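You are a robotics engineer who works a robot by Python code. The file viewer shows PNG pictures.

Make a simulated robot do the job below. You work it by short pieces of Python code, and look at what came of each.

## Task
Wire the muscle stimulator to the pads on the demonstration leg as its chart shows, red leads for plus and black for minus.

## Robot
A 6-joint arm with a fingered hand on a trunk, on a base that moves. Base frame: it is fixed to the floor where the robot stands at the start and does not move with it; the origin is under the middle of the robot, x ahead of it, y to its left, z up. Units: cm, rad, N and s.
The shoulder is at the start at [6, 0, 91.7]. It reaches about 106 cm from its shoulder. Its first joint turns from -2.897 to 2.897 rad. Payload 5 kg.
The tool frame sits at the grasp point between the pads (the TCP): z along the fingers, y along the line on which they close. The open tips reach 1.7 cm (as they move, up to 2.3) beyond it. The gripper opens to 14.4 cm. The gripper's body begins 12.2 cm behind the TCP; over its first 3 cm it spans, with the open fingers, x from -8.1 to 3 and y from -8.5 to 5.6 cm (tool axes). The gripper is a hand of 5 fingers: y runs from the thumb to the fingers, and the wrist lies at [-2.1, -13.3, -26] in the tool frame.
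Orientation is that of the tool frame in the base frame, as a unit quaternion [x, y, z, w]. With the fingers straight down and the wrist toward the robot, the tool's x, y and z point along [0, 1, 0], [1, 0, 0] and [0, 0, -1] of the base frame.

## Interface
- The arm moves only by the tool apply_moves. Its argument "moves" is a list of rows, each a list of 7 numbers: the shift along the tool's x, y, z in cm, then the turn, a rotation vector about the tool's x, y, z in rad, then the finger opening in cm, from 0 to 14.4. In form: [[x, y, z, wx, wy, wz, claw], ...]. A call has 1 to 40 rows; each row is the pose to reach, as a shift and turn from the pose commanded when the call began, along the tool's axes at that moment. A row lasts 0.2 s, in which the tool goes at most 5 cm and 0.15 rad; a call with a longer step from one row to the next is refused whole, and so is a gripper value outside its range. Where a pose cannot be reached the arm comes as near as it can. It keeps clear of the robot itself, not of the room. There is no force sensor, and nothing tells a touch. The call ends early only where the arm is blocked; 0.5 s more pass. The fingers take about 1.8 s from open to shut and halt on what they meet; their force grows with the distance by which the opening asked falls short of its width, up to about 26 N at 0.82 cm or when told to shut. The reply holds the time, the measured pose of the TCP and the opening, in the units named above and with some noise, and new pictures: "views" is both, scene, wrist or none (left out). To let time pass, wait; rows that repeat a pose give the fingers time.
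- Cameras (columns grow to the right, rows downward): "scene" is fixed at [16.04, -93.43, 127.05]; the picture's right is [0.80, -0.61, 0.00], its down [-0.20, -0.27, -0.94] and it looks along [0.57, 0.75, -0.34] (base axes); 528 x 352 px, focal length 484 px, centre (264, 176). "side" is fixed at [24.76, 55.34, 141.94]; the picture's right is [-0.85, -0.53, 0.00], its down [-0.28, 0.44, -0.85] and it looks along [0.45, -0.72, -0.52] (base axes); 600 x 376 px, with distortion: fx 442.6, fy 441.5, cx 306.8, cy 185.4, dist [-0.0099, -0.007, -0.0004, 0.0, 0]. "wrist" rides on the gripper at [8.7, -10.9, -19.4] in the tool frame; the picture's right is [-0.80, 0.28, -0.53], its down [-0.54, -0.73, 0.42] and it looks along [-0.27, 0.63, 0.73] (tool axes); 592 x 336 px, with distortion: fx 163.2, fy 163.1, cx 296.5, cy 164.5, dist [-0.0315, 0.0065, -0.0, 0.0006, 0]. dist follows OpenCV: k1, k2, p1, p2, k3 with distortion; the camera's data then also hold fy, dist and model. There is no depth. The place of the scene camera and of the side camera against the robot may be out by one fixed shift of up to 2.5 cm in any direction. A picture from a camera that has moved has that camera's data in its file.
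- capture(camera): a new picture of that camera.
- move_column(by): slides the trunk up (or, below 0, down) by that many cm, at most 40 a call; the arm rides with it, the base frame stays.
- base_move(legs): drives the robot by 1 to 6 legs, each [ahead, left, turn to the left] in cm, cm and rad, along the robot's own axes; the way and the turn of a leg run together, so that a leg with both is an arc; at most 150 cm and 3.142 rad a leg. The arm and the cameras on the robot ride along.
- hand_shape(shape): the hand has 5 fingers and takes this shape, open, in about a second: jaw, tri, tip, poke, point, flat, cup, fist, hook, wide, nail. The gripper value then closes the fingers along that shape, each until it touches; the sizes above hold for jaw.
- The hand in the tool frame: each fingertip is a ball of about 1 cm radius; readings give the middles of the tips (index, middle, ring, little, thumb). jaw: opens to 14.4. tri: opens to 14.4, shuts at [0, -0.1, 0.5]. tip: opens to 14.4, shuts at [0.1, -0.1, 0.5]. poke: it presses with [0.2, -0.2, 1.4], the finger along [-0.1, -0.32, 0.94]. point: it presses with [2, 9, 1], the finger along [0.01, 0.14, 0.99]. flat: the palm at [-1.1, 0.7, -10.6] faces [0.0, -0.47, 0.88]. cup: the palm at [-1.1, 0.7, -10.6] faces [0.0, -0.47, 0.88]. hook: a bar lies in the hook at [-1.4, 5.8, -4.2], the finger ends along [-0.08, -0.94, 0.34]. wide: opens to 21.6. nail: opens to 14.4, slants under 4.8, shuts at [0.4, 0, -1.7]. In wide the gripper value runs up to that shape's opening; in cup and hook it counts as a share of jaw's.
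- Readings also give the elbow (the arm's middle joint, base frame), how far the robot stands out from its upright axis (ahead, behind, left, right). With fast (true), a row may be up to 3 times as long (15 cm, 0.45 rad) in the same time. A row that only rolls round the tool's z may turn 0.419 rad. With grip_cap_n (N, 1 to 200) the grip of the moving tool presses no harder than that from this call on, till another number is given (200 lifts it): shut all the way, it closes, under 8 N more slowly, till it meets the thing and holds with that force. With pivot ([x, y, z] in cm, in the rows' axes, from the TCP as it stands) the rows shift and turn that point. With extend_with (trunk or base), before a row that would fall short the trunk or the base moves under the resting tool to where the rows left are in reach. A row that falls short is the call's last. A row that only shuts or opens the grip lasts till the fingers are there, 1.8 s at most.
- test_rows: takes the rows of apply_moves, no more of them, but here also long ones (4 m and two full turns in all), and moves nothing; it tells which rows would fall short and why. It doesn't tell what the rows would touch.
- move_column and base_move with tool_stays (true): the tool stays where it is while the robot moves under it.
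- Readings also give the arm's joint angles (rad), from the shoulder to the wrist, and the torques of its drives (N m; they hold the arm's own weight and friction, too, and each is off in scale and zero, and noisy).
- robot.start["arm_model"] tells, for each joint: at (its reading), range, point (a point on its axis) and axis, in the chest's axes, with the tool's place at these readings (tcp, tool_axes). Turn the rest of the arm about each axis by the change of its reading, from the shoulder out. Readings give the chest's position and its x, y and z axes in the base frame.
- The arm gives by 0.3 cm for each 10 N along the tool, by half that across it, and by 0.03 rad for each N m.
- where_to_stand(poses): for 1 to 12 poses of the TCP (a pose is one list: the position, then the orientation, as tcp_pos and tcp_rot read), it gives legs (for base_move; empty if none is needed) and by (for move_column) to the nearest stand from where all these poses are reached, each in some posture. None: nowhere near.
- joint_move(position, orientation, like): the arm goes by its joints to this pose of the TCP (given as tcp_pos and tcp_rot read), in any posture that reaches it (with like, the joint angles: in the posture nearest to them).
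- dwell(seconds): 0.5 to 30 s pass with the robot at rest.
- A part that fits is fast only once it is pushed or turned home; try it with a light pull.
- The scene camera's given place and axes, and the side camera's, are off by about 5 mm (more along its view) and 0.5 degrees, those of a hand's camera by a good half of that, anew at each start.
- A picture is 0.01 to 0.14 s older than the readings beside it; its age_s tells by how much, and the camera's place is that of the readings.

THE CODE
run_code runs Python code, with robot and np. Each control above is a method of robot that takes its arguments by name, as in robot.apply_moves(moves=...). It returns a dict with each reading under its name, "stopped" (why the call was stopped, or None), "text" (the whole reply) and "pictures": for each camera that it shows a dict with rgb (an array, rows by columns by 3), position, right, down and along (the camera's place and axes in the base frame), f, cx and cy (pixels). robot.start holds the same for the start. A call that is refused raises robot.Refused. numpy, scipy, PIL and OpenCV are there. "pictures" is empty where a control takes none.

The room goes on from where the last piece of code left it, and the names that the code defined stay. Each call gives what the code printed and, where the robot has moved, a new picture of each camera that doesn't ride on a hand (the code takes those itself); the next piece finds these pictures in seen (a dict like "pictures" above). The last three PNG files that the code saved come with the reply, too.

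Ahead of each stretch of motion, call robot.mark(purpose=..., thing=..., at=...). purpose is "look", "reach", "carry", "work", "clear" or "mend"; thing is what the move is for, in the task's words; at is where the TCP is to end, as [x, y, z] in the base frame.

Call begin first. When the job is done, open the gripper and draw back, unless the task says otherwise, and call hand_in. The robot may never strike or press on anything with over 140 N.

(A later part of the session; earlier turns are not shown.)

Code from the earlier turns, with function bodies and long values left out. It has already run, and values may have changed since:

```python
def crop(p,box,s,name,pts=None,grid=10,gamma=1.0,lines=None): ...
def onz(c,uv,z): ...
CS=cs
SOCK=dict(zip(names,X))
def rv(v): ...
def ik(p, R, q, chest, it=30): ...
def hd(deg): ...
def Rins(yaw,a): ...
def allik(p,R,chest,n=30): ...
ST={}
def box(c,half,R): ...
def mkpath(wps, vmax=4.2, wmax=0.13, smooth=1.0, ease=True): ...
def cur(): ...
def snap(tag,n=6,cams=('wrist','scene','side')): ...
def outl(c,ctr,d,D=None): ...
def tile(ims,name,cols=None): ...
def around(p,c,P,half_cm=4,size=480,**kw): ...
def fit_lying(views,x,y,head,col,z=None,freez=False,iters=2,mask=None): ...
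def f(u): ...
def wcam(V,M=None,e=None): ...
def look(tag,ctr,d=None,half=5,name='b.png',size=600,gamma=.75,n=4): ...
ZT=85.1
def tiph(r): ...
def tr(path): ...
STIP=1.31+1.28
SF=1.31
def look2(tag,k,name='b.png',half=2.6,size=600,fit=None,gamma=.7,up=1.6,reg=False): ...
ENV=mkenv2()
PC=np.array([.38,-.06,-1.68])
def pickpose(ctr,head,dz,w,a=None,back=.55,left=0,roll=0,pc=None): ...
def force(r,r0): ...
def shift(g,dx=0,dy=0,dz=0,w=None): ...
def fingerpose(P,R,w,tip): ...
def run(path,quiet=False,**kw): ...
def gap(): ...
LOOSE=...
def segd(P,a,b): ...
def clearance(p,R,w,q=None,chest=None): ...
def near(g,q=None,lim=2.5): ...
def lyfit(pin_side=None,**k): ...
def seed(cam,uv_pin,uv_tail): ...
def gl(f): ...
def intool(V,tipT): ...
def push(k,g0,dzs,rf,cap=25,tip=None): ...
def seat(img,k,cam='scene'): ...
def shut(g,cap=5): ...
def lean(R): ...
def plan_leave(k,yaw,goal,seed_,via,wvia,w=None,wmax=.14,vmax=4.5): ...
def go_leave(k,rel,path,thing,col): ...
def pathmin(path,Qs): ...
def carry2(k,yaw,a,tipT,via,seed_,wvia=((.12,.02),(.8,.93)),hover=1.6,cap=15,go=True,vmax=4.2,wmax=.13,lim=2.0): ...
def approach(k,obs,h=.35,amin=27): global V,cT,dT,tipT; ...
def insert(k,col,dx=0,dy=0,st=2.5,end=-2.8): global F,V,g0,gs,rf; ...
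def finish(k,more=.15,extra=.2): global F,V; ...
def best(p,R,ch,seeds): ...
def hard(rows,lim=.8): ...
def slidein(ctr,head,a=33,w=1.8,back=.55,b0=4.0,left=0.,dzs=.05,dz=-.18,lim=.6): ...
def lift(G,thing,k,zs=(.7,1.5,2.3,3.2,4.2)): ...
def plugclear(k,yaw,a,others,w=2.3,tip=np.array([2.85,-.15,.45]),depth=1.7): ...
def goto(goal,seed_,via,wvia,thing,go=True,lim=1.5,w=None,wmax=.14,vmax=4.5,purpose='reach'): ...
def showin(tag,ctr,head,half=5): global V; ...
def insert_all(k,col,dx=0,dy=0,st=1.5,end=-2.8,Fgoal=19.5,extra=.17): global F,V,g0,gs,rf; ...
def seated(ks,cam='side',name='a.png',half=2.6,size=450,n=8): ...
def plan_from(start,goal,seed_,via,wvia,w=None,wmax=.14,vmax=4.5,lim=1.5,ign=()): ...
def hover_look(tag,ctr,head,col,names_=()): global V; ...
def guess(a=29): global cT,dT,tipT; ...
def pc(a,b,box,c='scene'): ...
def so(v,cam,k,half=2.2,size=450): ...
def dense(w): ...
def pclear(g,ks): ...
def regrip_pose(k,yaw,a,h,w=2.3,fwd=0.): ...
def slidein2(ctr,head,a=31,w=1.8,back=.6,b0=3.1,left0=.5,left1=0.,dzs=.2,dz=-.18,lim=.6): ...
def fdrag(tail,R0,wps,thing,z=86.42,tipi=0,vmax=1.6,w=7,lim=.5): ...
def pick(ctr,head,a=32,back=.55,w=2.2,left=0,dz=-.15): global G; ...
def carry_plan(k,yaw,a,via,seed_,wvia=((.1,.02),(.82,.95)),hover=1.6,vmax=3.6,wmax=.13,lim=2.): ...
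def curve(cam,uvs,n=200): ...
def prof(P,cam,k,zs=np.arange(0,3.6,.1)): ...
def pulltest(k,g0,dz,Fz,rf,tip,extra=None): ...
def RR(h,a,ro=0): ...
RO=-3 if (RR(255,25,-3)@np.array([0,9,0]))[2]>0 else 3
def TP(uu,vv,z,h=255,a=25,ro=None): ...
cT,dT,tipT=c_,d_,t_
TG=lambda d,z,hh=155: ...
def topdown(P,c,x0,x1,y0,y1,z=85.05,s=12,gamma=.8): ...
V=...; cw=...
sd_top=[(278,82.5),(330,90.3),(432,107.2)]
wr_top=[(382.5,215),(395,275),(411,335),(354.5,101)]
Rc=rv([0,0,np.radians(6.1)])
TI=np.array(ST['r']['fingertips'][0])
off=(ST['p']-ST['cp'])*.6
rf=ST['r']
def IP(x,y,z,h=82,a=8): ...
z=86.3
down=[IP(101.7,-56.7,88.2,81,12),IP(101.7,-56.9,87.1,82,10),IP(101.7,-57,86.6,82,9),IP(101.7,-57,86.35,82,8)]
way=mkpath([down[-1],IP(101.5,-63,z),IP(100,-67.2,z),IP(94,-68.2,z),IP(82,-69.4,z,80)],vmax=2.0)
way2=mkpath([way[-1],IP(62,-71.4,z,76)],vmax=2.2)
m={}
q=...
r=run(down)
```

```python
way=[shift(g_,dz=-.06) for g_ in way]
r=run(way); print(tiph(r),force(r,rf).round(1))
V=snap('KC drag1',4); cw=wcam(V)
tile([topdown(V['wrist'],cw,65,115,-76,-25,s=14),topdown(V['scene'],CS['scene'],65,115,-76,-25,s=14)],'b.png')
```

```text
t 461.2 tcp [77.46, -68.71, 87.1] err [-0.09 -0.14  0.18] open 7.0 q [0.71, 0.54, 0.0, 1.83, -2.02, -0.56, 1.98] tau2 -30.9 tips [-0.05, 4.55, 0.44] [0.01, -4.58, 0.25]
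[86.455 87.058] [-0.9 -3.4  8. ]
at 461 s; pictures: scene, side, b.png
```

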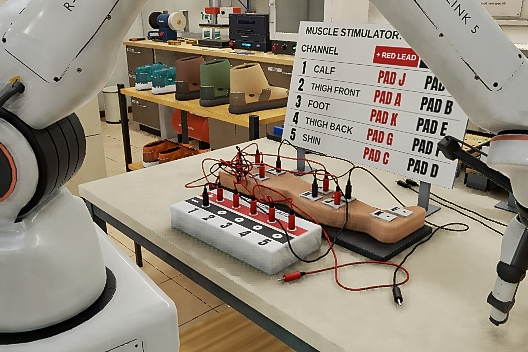

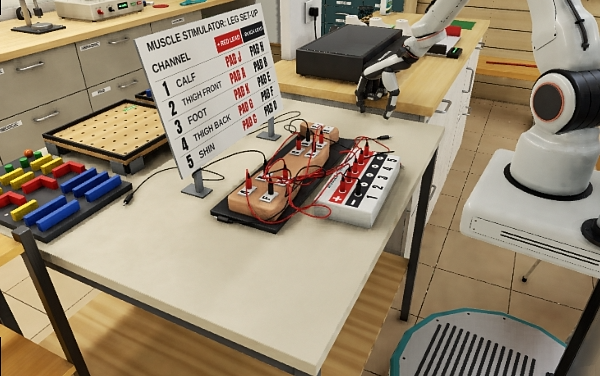

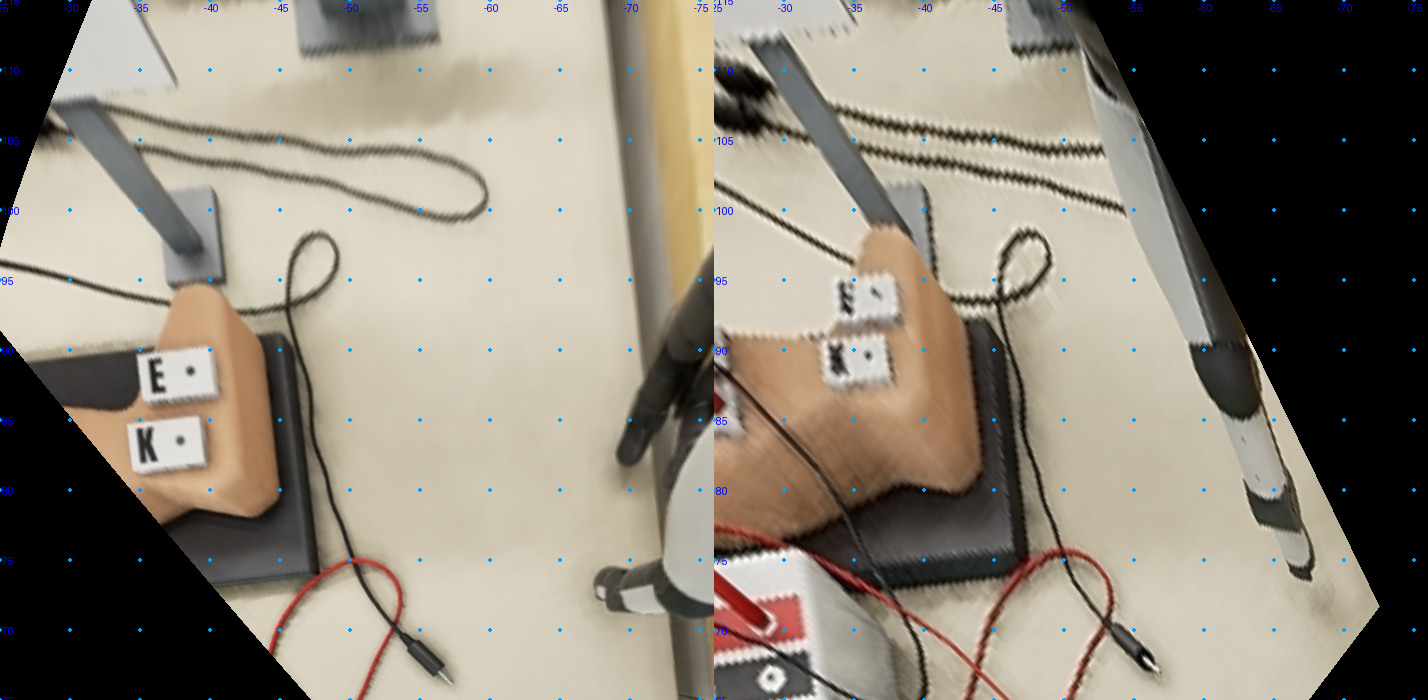

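```python
robot.mark(purpose='mend',thing='loop of the spare black lead',at=IP(101.7,-57,86.1)[0].tolist())
back=mkpath([cur(),IP(85,-67.5,88.3,80),IP(97,-60,88.6),IP(101.7,-57.2,88.0),IP(101.7,-57.2,86.9)],vmax=4.0)
print(hard(back,.7)); r=run(back); rf=r
for z in (86.15,86.0,85.87,85.75):
    r=run([IP(101.7,-57.2,z)],quiet=True); F=force(r,rf); print(z,tiph(r),F.round(1),r['fingertips'][0])
    if F[2]>2.5: break
zc=z
```

```text
True
t 463.5 tcp [97.21, -56.61, 87.7] err [-0.02 -0.08  0.12] open 7.0 q [0.36, 0.8, 0.0, 1.37, -2.46, -0.54, 2.68] tau2 -39.2 tips [-0.05, 4.55, 0.44] [0.01, -4.58, 0.25]
86.15 [86.443 87.091] [-0.3 -0.5  0.8] [-0.05, 4.55, 0.44]
86.0 [86.243 86.891] [-0.7 -0.3  1.1] [-0.05, 4.55, 0.44]
85.87 [86.093 86.741] [-0.9 -0.7  1.1] [-0.05, 4.55, 0.44]
85.75 [86.078 86.651] [-0.6 -0.5  2.1] [-0.06, 4.4, 0.37]
at 466 s; pictures: scene, side
```

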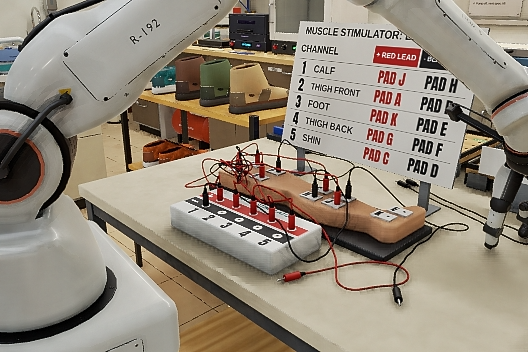

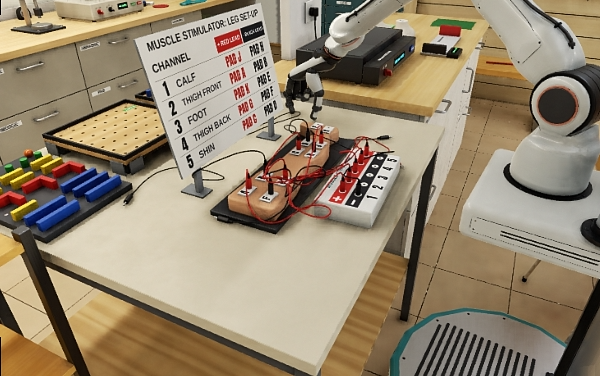

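```python
z=85.72
way=mkpath([cur(),IP(101.6,-62,z,82,6),IP(100.6,-66.4,z,82,3)],vmax=1.6)
way2=mkpath([way[-1],IP(98,-67.4,z,82,3),IP(82,-69.2,z,80,3),IP(62,-71.2,z+.05,76,3)],vmax=2.2)
q=ST['q']; m={}
for g_ in way+way2:
    q,e_=ik(g_[0],g_[1],q,ST['chest'],20)
    for k,v_ in clearance(*shift(g_,dz=.25),q,ST['chest']).items(): m[k]=min(m.get(k,99),v_[0])
print({k:round(v_,1) for k,v_ in m.items() if v_<4},q.round(2))
robot.mark(purpose='work',thing='spare black lead drawn out from behind the chart',at=way2[-1][0].tolist())
if tr(way+way2) and m['counter']>.5:
    r=run(way); print(tiph(r),force(r,rf).round(1))
    V=snap('KC drag2',4); cw=wcam(V)
    tile([topdown(V['wrist'],cw,80,115,-76,-25,s=14),topdown(V['scene'],CS['scene'],80,115,-71,-20,s=14)],'b.png')
```

```text
{'table': np.float64(-0.2), 'counter': np.float64(1.0)} [ 1.    0.26  0.    2.3  -1.77 -0.53  1.43]
every row is in reach
t 467.6 tcp [96.04, -65.92, 86.74] err [-0.09 -0.23  0.34] open 7.05 q [0.46, 0.86, 0.0, 1.27, -2.51, -0.57, 2.61] tau2 -38.2 tips [0.0, 4.35, 0.32] [-0.01, -4.51, 0.26]
[86.227 86.681] [0.7 0.7 1.8]
at 468 s; pictures: scene, side, b.png
```

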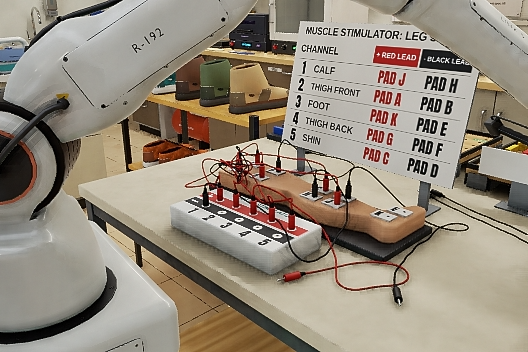

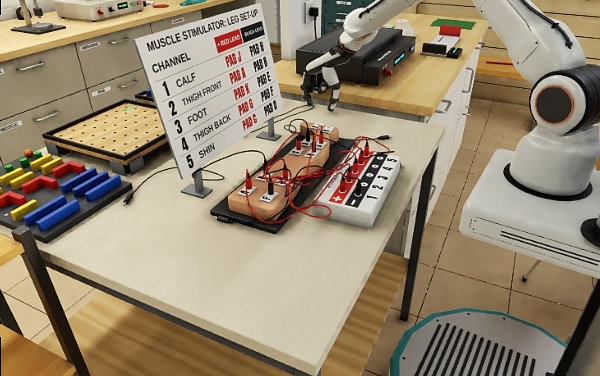

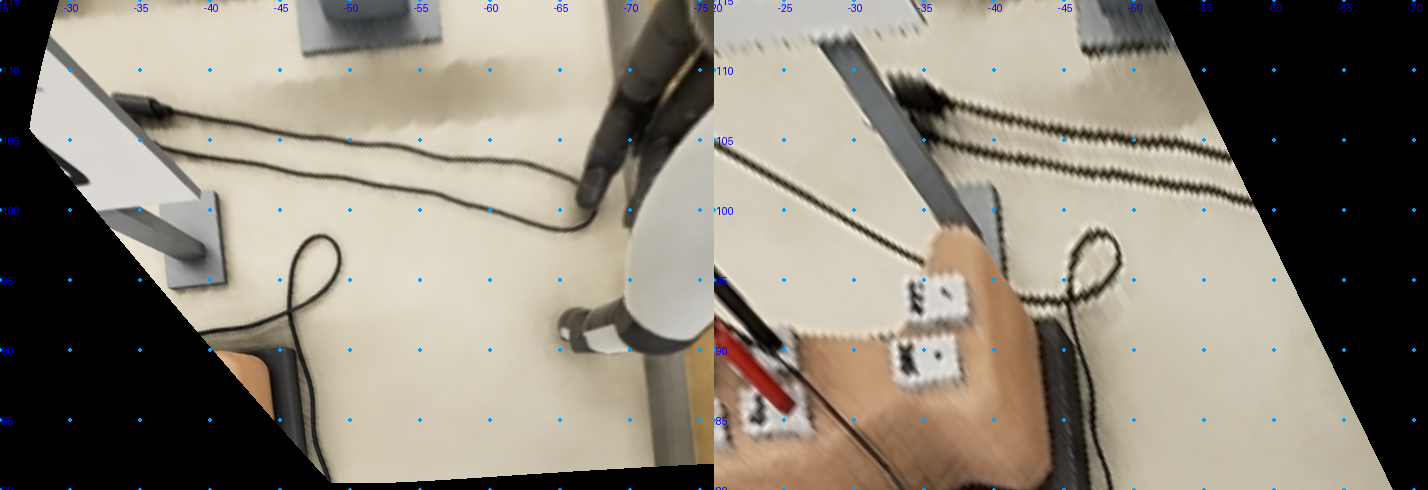

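```python
k_=next(i for i,g_ in enumerate(way2) if (g_[0]+g_[1]@TI)[0]<81)
r=run(way2[:k_]); print(tiph(r))
V=snap('KC drag3',4); cw=wcam(V)
tile([topdown(V['wrist'],cw,70,115,-76,-25,s=14),topdown(V['scene'],CS['scene'],70,115,-71,-20,s=14)],'b.png')
```

```text
t 470.2 tcp [77.04, -68.57, 86.73] err [ 0.03 -0.19  0.33] open 7.05 q [0.67, 0.5, 0.0, 1.89, -2.06, -0.43, 1.92] tau2 -28.2 tips [-0.04, 4.56, 0.23] [-0.11, -4.47, 0.17]
[86.292 86.758]
at 470 s; pictures: scene, side, b.png
```

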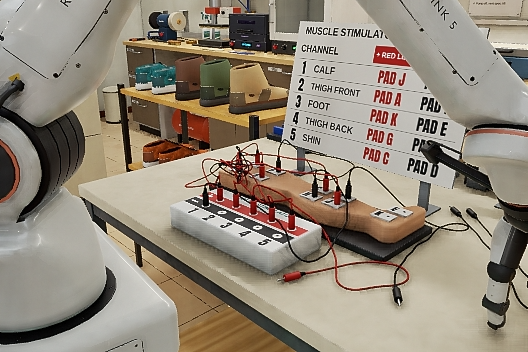

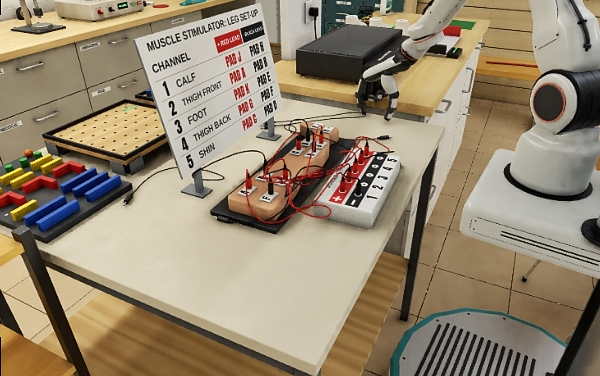

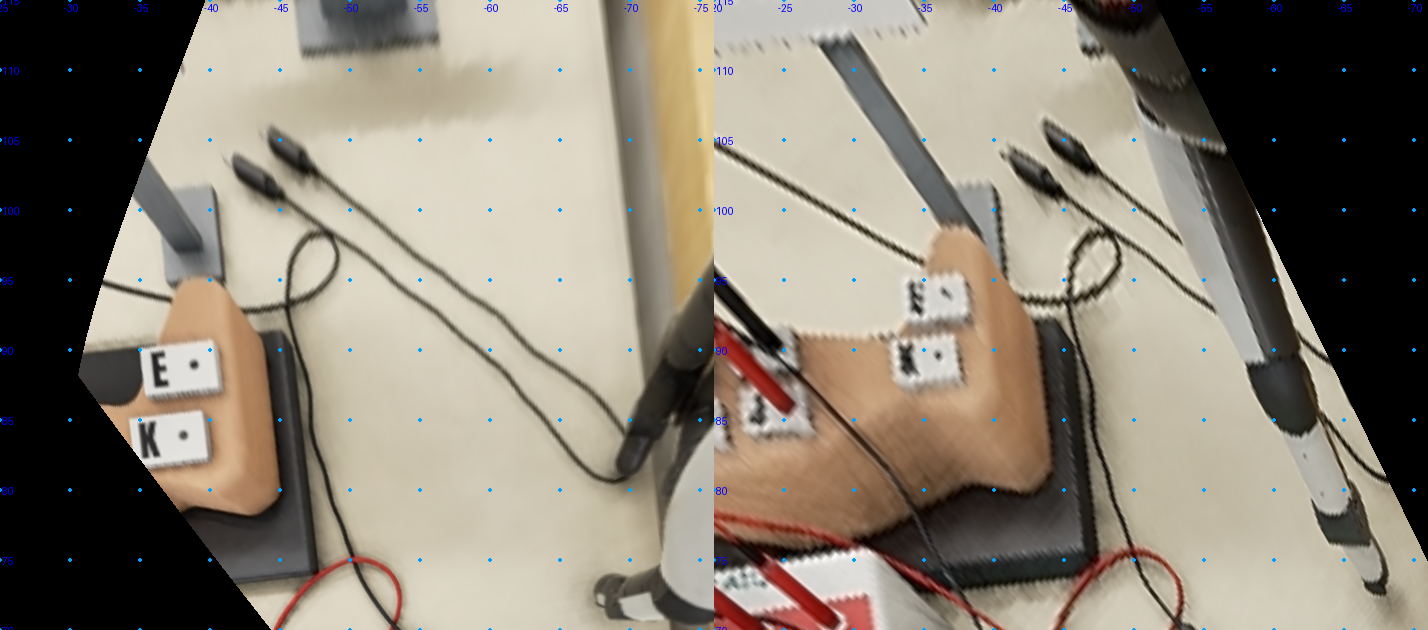

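```python
r=run(way2[k_:]); print(tiph(r))
V=snap('KC drag4',6); cw=wcam(V)
tile([topdown(V['wrist'],cw,55,105,-76,-35,s=16),topdown(V['scene'],CS['scene'],55,105,-76,-35,s=16),topdown(V['side'],CS['side'],55,105,-76,-35,s=16)],'b.png')
```

```text
t 472.5 tcp [57.54, -70.18, 86.7] err [-0.09 -0.15  0.25] open 7.05 q [1.01, 0.25, 0.0, 2.3, -1.76, -0.54, 1.41] tau2 -20.4 tips [0.04, 4.57, 0.33] [-0.11, -4.47, 0.17]
[86.182 86.712]
at 473 s; pictures: scene, side, b.png
```

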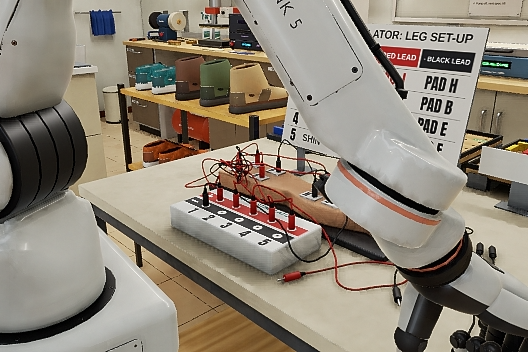

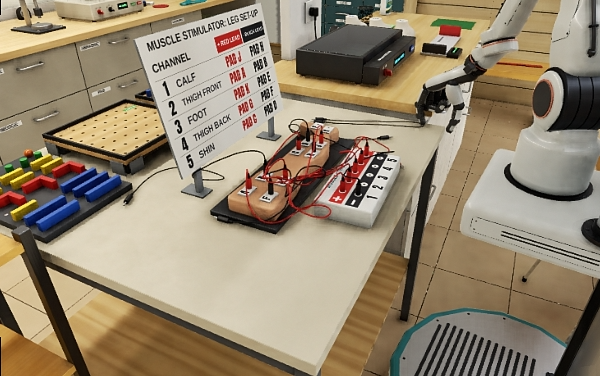

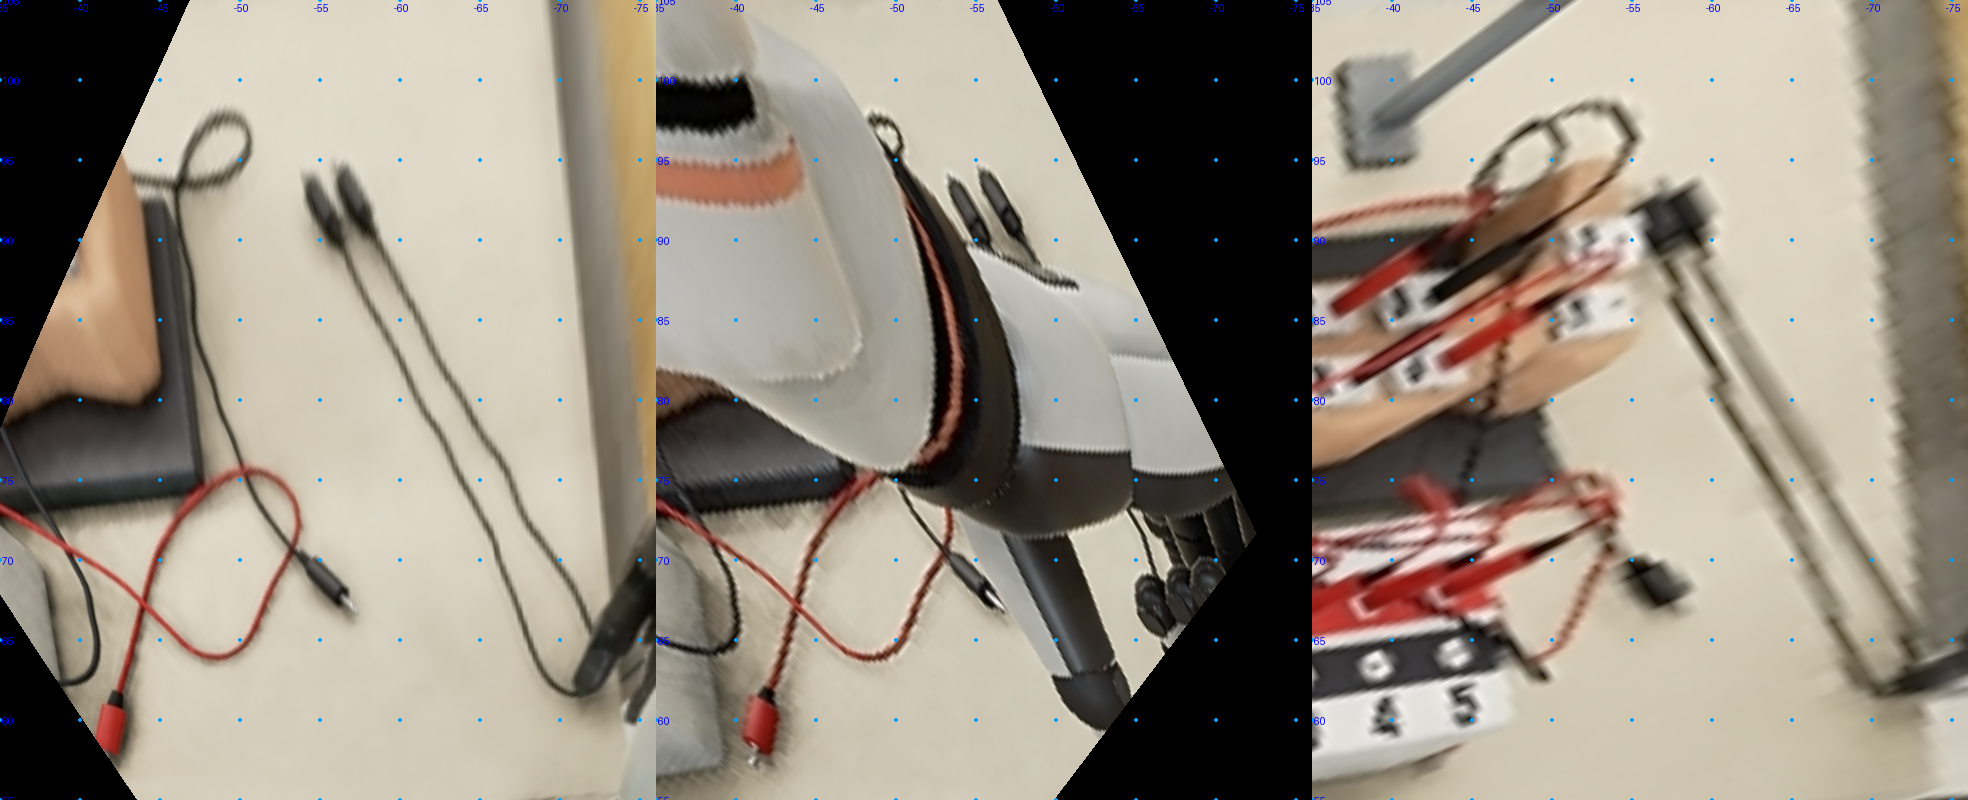

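```python
tile([around(V['scene'],CS['scene'],np.array([91.5,-56.2,85.5]),4,600,gamma=.8,grid=5),around(V['wrist'],cw,np.array([91.5,-56.2,85.5]),5,600,gamma=.8,grid=5),around(V['side'],CS['side'],np.array([91.5,-56.2,85.5]),5,600,gamma=.8,grid=5)],'b.png')
ls={'scene':[],'wrist':[],'side':[]}
for nm,xy in (('KC1',(91.0,-55.2)),('KC2',(91.6,-57.1))):
    o=fit_lying([(V['scene'],CS['scene']),(V['wrist'],cw)],xy[0],xy[1],25,'k',iters=2); print(nm,o); LOOSE[nm]=(o[0],o[1])
    for c,cc in (('scene',CS['scene']),('wrist',cw),('side',CS['side'])): ls[c]+=list(outl(cc,o[0],hd(o[1])))
tile([around(V[c],cc,np.array([91.5,-56.2,85.5]),4,600,gamma=.8,grid=5,lines=ls[c]) for c,cc in (('scene',CS['scene']),('wrist',cw),('side',CS['side']))],'b.png')
```

```text
KC1 (array([ 90.555, -55.263,  85.509]), np.float64(34.36174023711404), np.float64(0.26955389532332613))
KC2 (array([ 91.059, -57.131,  85.509]), np.float64(30.85222620112297), np.float64(0.29426145249987096))
at 473 s; pictures: b.png
```

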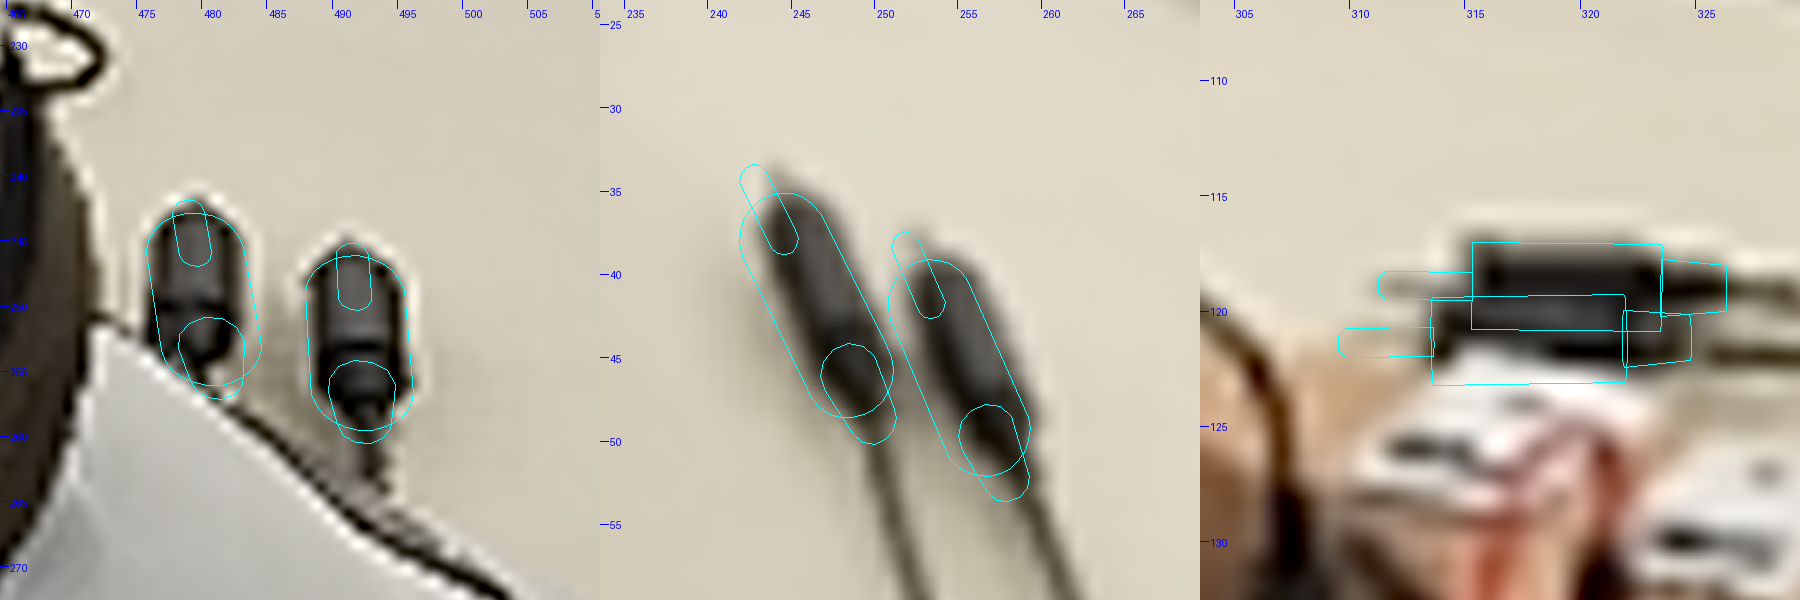

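```python
LOOSE['KC1']=(np.array([90.75,-55.2,85.5]),27); LOOSE['KC2']=(np.array([91.25,-57.05,85.5]),27)
LOOSE['KE1']=(np.array([68.6,-55.1,85.5]),221); LOOSE['RE1']=(np.array([59.2,-41.9,85.5]),170)
ctr,head=LOOSE['KC1']
goal=pickpose(ctr,head,2.6,1.8,a=31,back=3.7,left=.5)
qs=[q for q in allik(goal[0],goal[1],ST['chest'],12) if q[5]<0]; print(np.round(qs,2), near(pickpose(ctr,head,-.15,1.8,a=30,back=3.1,left=.6),qs[0],3))
c0=cur(); rows=[shift(c0,dz=.8),shift(c0,0,.3,2.2)]
path=plan_from(rows[-1],goal,qs[0],[(.25,(63,-67,94)),(.55,(75,-61,95)),(.82,(84.5,-57.5,92.5))],((.1,.02),(.9,.97)),w=[(.3,6),(.75,1.8)],lim=1.2)
if path and tr(rows+path):
    robot.mark(purpose='reach',thing='plug of the spare black lead',at=goal[0].tolist())
    r=run(rows+path,grip_cap_n=12); hover_look('KC1 hover',ctr,head,'k')
```

```text
[[ 0.29  0.5   0.    2.07  0.66 -0.32  0.45]] {'KC1': (0.7, 0), 'KC2': (-0.1, 0)}
rows 17 margin [1.89 1.56 0.16 1.05 2.32 1.47] q6 [-0.54 -0.32] qend [ 0.29  0.5   0.    2.07  0.65 -0.32  0.45]
  near: {'table': (2.74, 0, 16), 'KC1': (2.69, 0, 16), 'KC2': (2.25, 0, 16)}
every row is in reach
t 476.8 tcp [87.64, -56.14, 87.51] err [-0.09  0.1   0.24] open 1.91 q [0.3, 0.49, 0.0, 2.08, 0.65, -0.33, 0.46] tau2 -29.2 tips [0.43, 1.97, -1.66] [0.32, -2.1, -1.73]
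wrist fit (array([ 90.369, -55.232,  85.509]), np.float64(28.054698525848018), np.float64(0.1601995293102143))
at 477 s; pictures: scene, side, b.png
```

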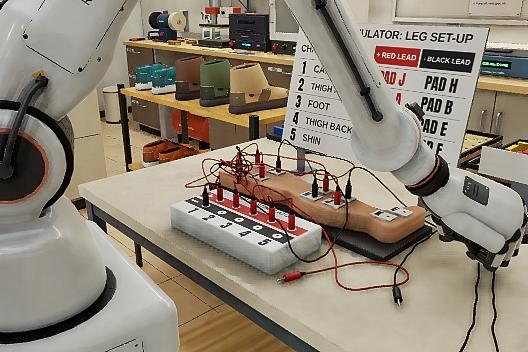

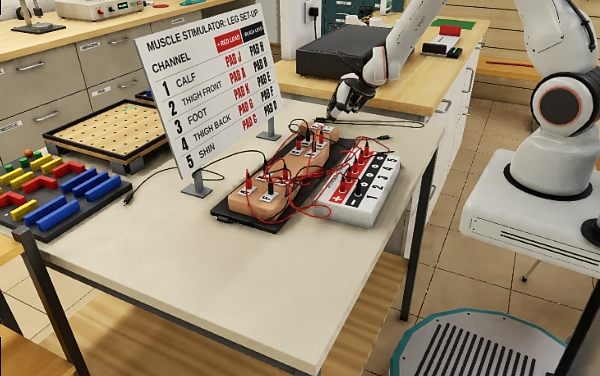

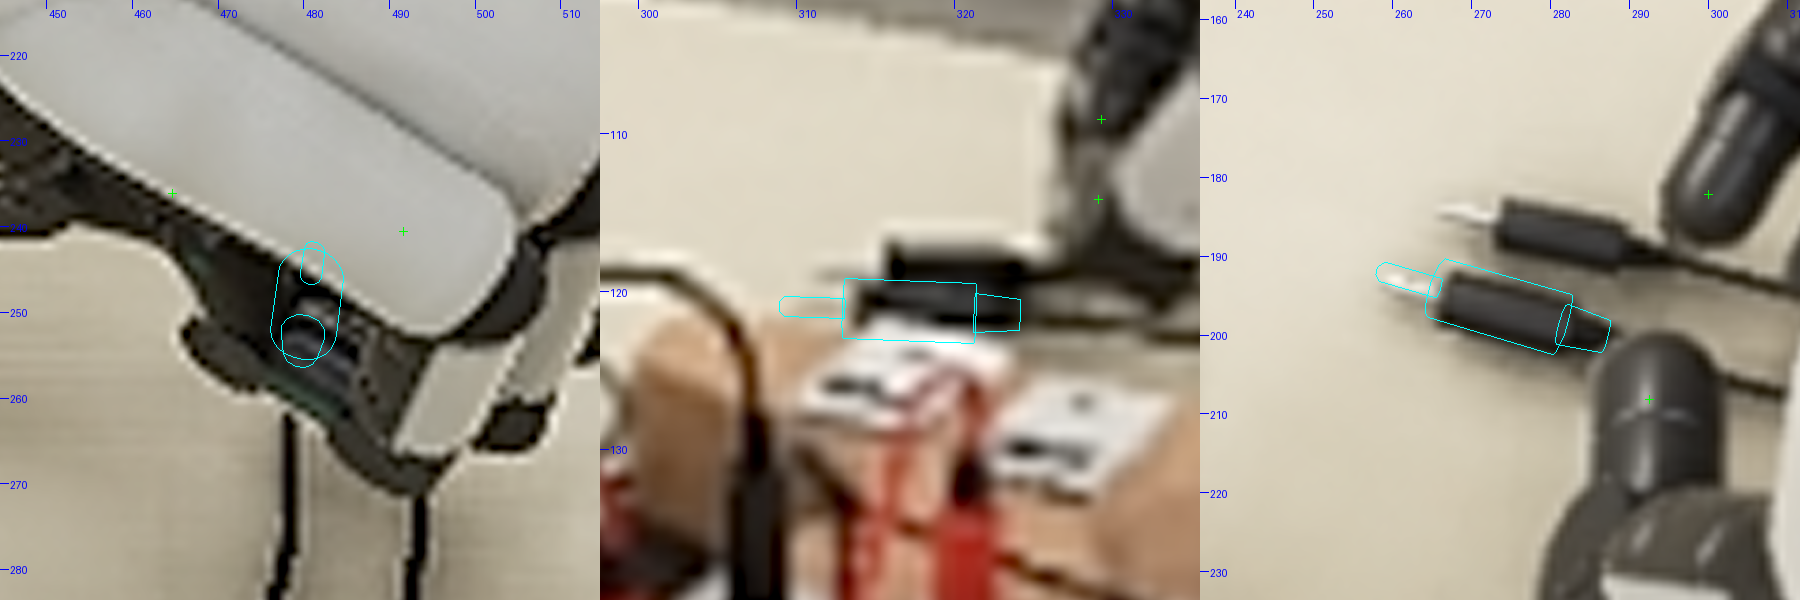

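```python
ctr=np.array([90.45,-55.25,85.5]); head=27.5
robot.mark(purpose='reach',thing='plug of the spare black lead',at=pickpose(ctr,head,-.15,1.8,a=30)[0].tolist())
g=slidein2(ctr,head,a=30,w=1.8,back=.65,b0=3.5,left0=.7,left1=0.1,dzs=.05,dz=-.32)
showin('KC1 in',ctr,head)
```

```text
in [86.256 86.279] F [ 2.5 -1.6 -2.8] [0.41, 1.89, -1.63] [0.32, -2.1, -1.73]
at 479 s; pictures: scene, side, b.png
```

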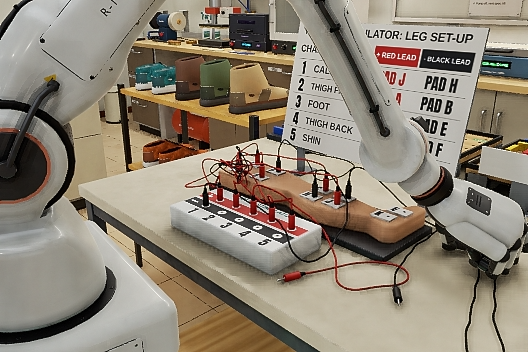

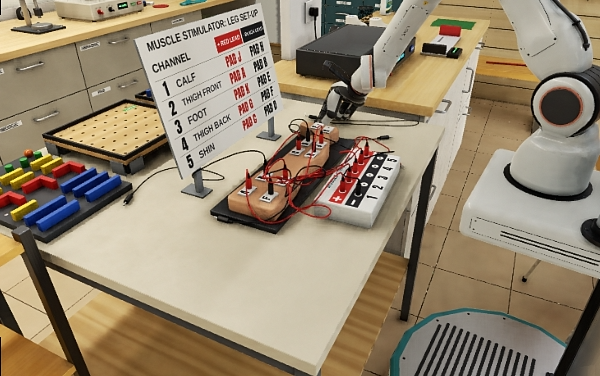

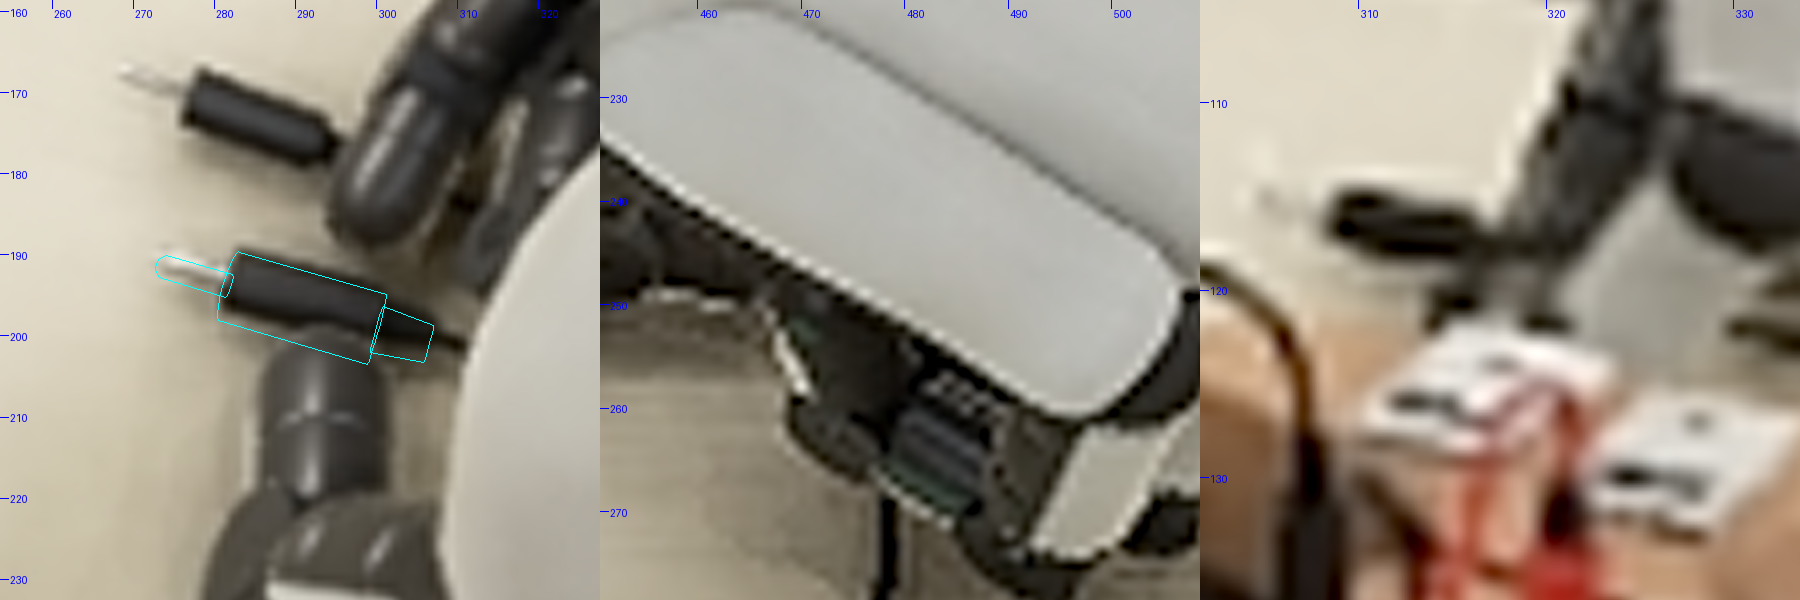

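```python
g=shift(g,dz=-.13); r=run([g],quiet=True); print(tiph(r),force(r,ST['rf']).round(1))
G=shut(g)
if 2.95<gap()<3.4: r=run([G,G],quiet=True,grip_cap_n=9); print('more',gap())
if 2.45<gap()<3.0: lift(G,'black plug to pad E','E')
V=look('KC1 lifted',ST['p']+ST['R']@PC,half=9)
for k in ('E','K'):
  for yaw in (30,45,60,75): 
    Ri=Rins(yaw,27); g_=(SOCK[k]+[0,0,-1.8]-Ri@np.array([2.85,-.15,.35]),Ri,2.3)
    print(k,yaw,{o:round(v_,1) for o,v_ in plugclear(k,yaw,27,['J','D']+(['E'] if k=='K' else [])).items()},near(g_,None,1.5),best(g_[0],Ri,ST['chest'],[[.4,.5,0,2,-1.5,-1.7,-.2]]))
```

```text
[86.096 86.117] [ 2.2 -1.7 -0.6]
shut [86.066 86.163] F [ 3.4 -1.   0.1] gap 2.70 [ 0.46  1.22 -1.56] [ 0.33 -1.48 -1.76] 0.59
t 481.9 tcp [90.31, -55.37, 88.52] err [-0.05 -0.04  0.11] open 0.24 q [0.26, 0.51, 0.0, 2.0, 0.94, -0.27, 0.15] tau2 -29.5 tips [0.49, 1.15, -1.52] [0.28, -1.45, -1.69]
gap 2.5999999999999996
E 30 {'J': np.float64(5.4), 'D': np.float64(6.3)} {'leg': (0.3, 0), 'toe': (0.3, 0)} [[0.53, 0.75, 0.0, 1.73, -1.44, -1.67, -0.11]]
E 45 {'J': np.float64(7.0), 'D': np.float64(7.5)} {'leg': (0.3, 0), 'toe': (0.3, 0)} [[0.51, 0.88, 0.0, 1.47, -1.5, -1.94, 0.06]]
E 60 {'J': np.float64(8.2), 'D': np.float64(8.5)} {'leg': (0.3, 0), 'toe': (0.3, 0)} [[0.47, 1.04, 0.0, 1.17, -1.45, -2.28, 0.27]]
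E 75 {'J': np.float64(9.3), 'D': np.float64(9.1)} {'leg': (0.3, 0), 'toe': (0.3, 0)} [[0.42, 1.23, 0.0, 0.81, -1.09, -2.86, 0.74]]
K 30 {'J': np.float64(5.1), 'D': np.float64(7.0), 'E': np.float64(2.2)} {'leg': (0.3, 0), 'toe': (0.5, 6)} [[0.56, 0.68, 0.0, 1.86, -1.46, -1.66, -0.18]]
K 45 {'J': np.float64(6.3), 'D': np.float64(7.7), 'E': np.float64(1.6)} {'leg': (0.3, 0), 'toe': (0.5, 6)} [[0.54, 0.81, 0.0, 1.62, -1.54, -1.91, -0.03]]
K 60 {'J': np.float64(7.3), 'D': np.float64(8.3), 'E': np.float64(1.0)} {'leg': (0.3, 0), 'toe': (0.5, 6)} [[0.5, 0.94, 0.0, 1.36, -1.53, -2.2, 0.14]]
K 75 {'J': np.float64(7.9), 'D': np.float64(9.0), 'E': np.float64(0.2)} {'leg': (0.3, 0), 'toe': (0.5, 6)} [[0.44, 1.09, 0.0, 1.07, -1.37, -2.6, 0.41]]
at 482 s; pictures: scene, side, b.png
```

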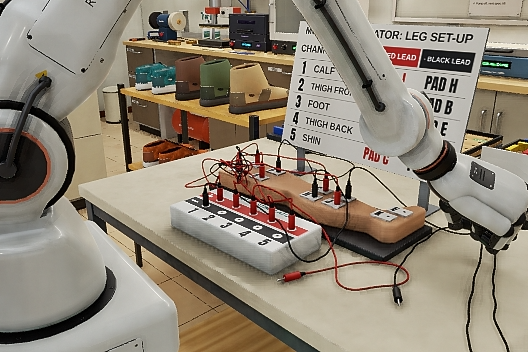

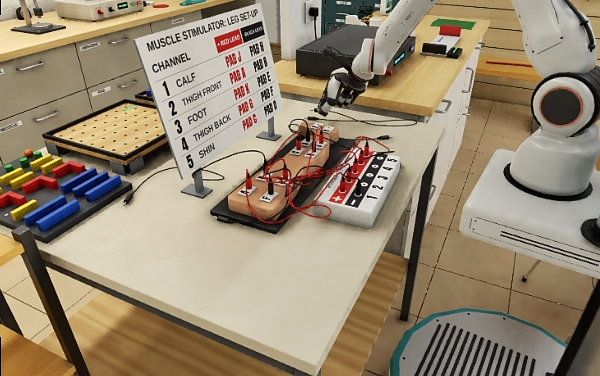

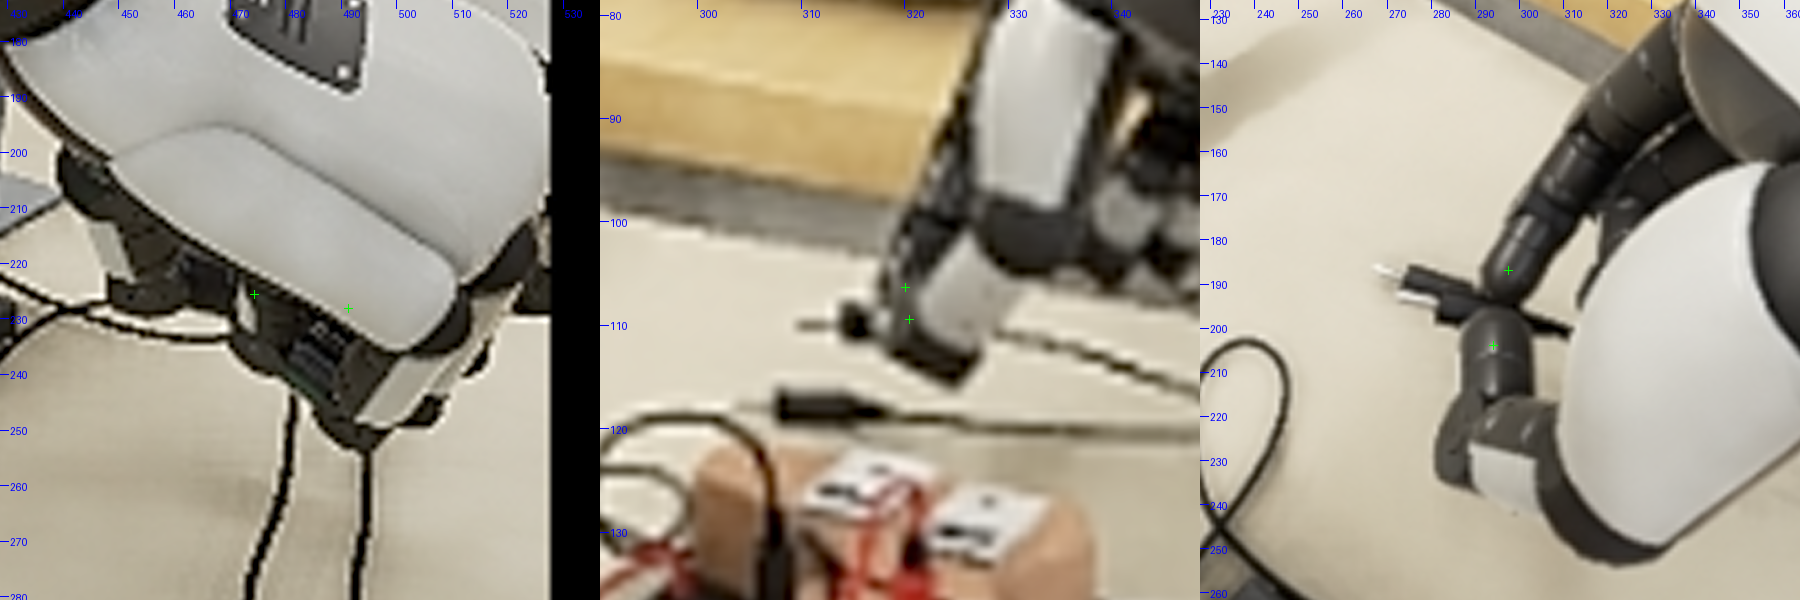

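```python
LOOSE.pop('KC1'); guess(27); LOOSE['KC2']=(np.array([93.3,-57.0,85.5]),22)
path=carry_plan('E',38,28,[(.22,(89,-54,95)),(.55,(86.5,-49,98.5)),(.85,(84.3,-44.3,97))],[0.52,0.8,0,1.6,-1.47,-1.8,-0.05],wvia=((.08,.02),(.88,.97)),lim=1.5)
if path:
    r=run(path,grip_cap_n=15); print(gap())
    V=look2('E hover','E',fit=(cT,dT),up=1.9,half=3,reg=True)
```

```text
rows 28 margin [2.3  1.31 0.31 1.38 1.03 2.83] q6 [-0.29 -1.83] qend [ 0.52  0.75  0.    1.6  -1.48 -1.83  0.06]
  near: {'leg': (3.77, 0, 27), 'toe': (3.77, 0, 27)}
at depth {'leg': (0.6, 0), 'toe': (0.6, 0)}
every row is in reach
t 487.8 tcp [84.4, -43.26, 94.88] err [-0.18 -0.22  0.13] open 0.23 q [0.52, 0.75, 0.0, 1.6, -1.48, -1.84, 0.06] tau2 -33.2 tips [0.49, 0.93, -1.55] [0.26, -1.45, -1.8]
2.38
e [ 0.011  0.047 -0.073  0.001  0.    -0.003] {'B3': [0.1, -0.0], 'B4': [-0.0, 0.1], 'E': [-0.1, -0.1]}
tip - socket by last fit [-0.167 -0.176  1.655]
at 488 s; pictures: scene, side, b.png
```

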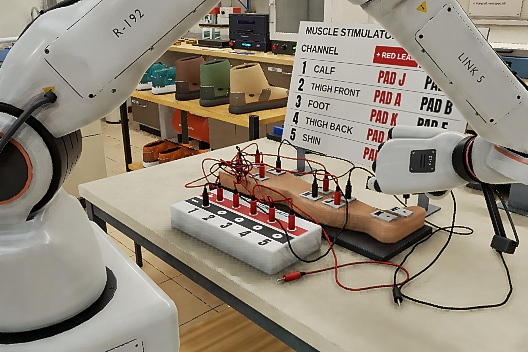

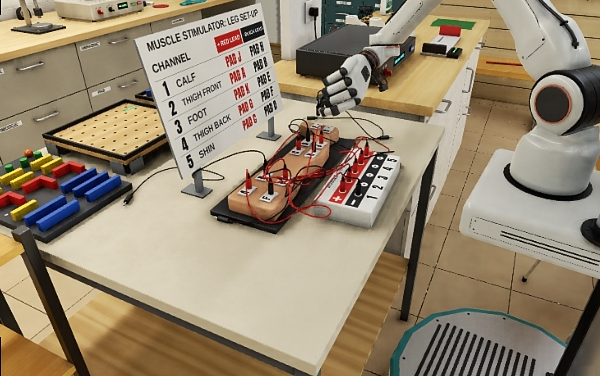

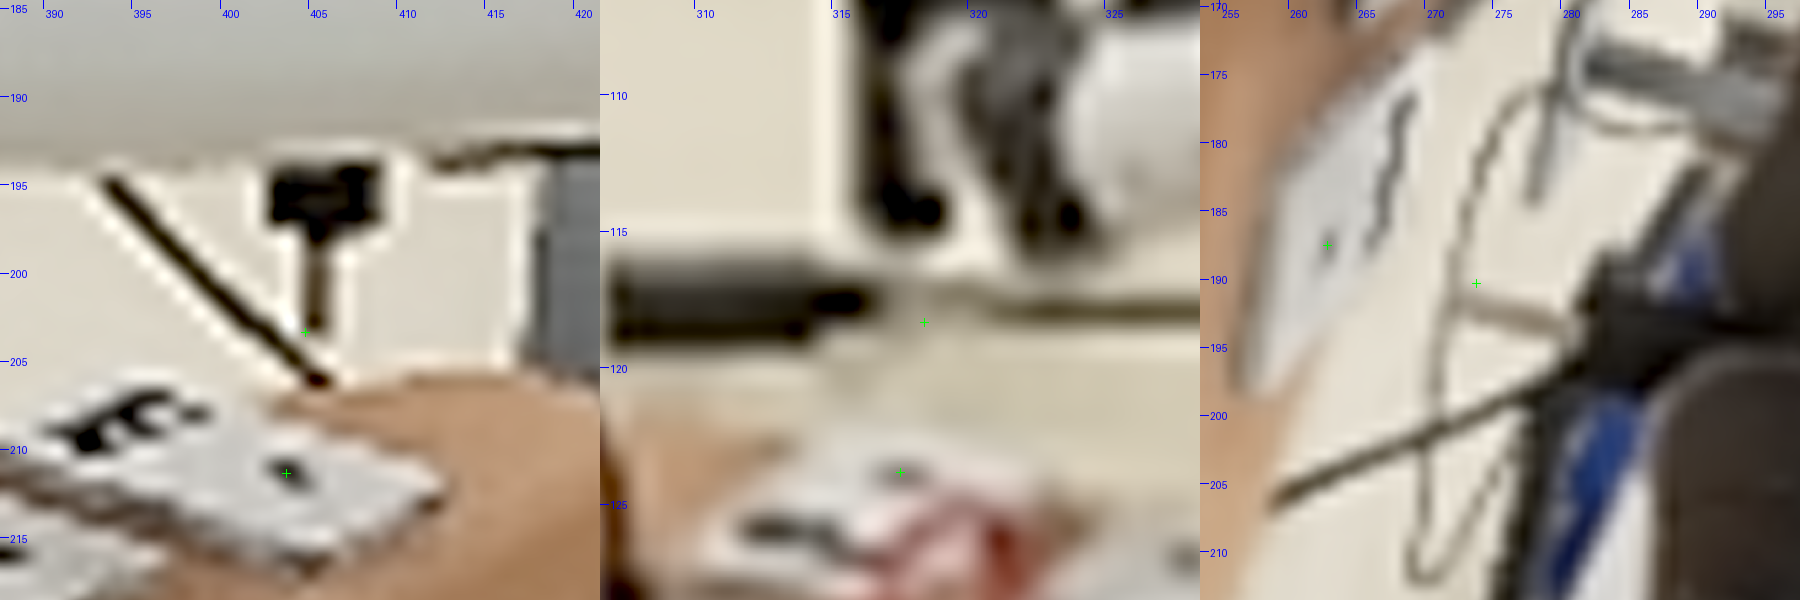

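```python
obs=[('scene',STIP,(405.3,203.8),.3),('scene',SF,(405.8,197.2),.3),('side',SF,(317.7,114.8),.35),('side',STIP,(318.3,118.9),.8),('wrist',STIP,(272.2,191.6),.5),('wrist',SF,(280.8,194.1),.5)]
approach('E',obs,amin=23)
```

```text
centre [ 0.666 -0.221 -0.569] a 28.6 side -0.6 tip tool [ 2.941 -0.248  0.67 ] res [ 0.3 -0.1 -0.   0.3  0.4  0.2 -0.3 -0.3 -1.  -0.   0.1 -0.3  0.4 -0.1] 
  world tip [ 83.944 -43.896  91.896] dir [ 0.015 -0.002 -1.   ]
hand lean 28.6, roll 0.6
{'leg': (1.0, 0), 'toe': (1.0, 0)}
t 489.1 tcp [84.39, -43.05, 93.85] err [-0.14 -0.1   0.22] open 0.25 q [0.52, 0.76, 0.0, 1.6, -1.49, -1.83, 0.06] tau2 -32.7 tips [0.48, 1.03, -1.53] [0.26, -1.45, -1.8]
e [-0.064  0.016 -0.083  0.    -0.    -0.001] {'B3': [0.0, 0.2], 'B4': [-0.0, -0.2], 'E': [-0.0, -0.1]}
tip - socket by last fit [-0.033  0.081  0.428]
at 489 s; pictures: scene, side, b.png
```

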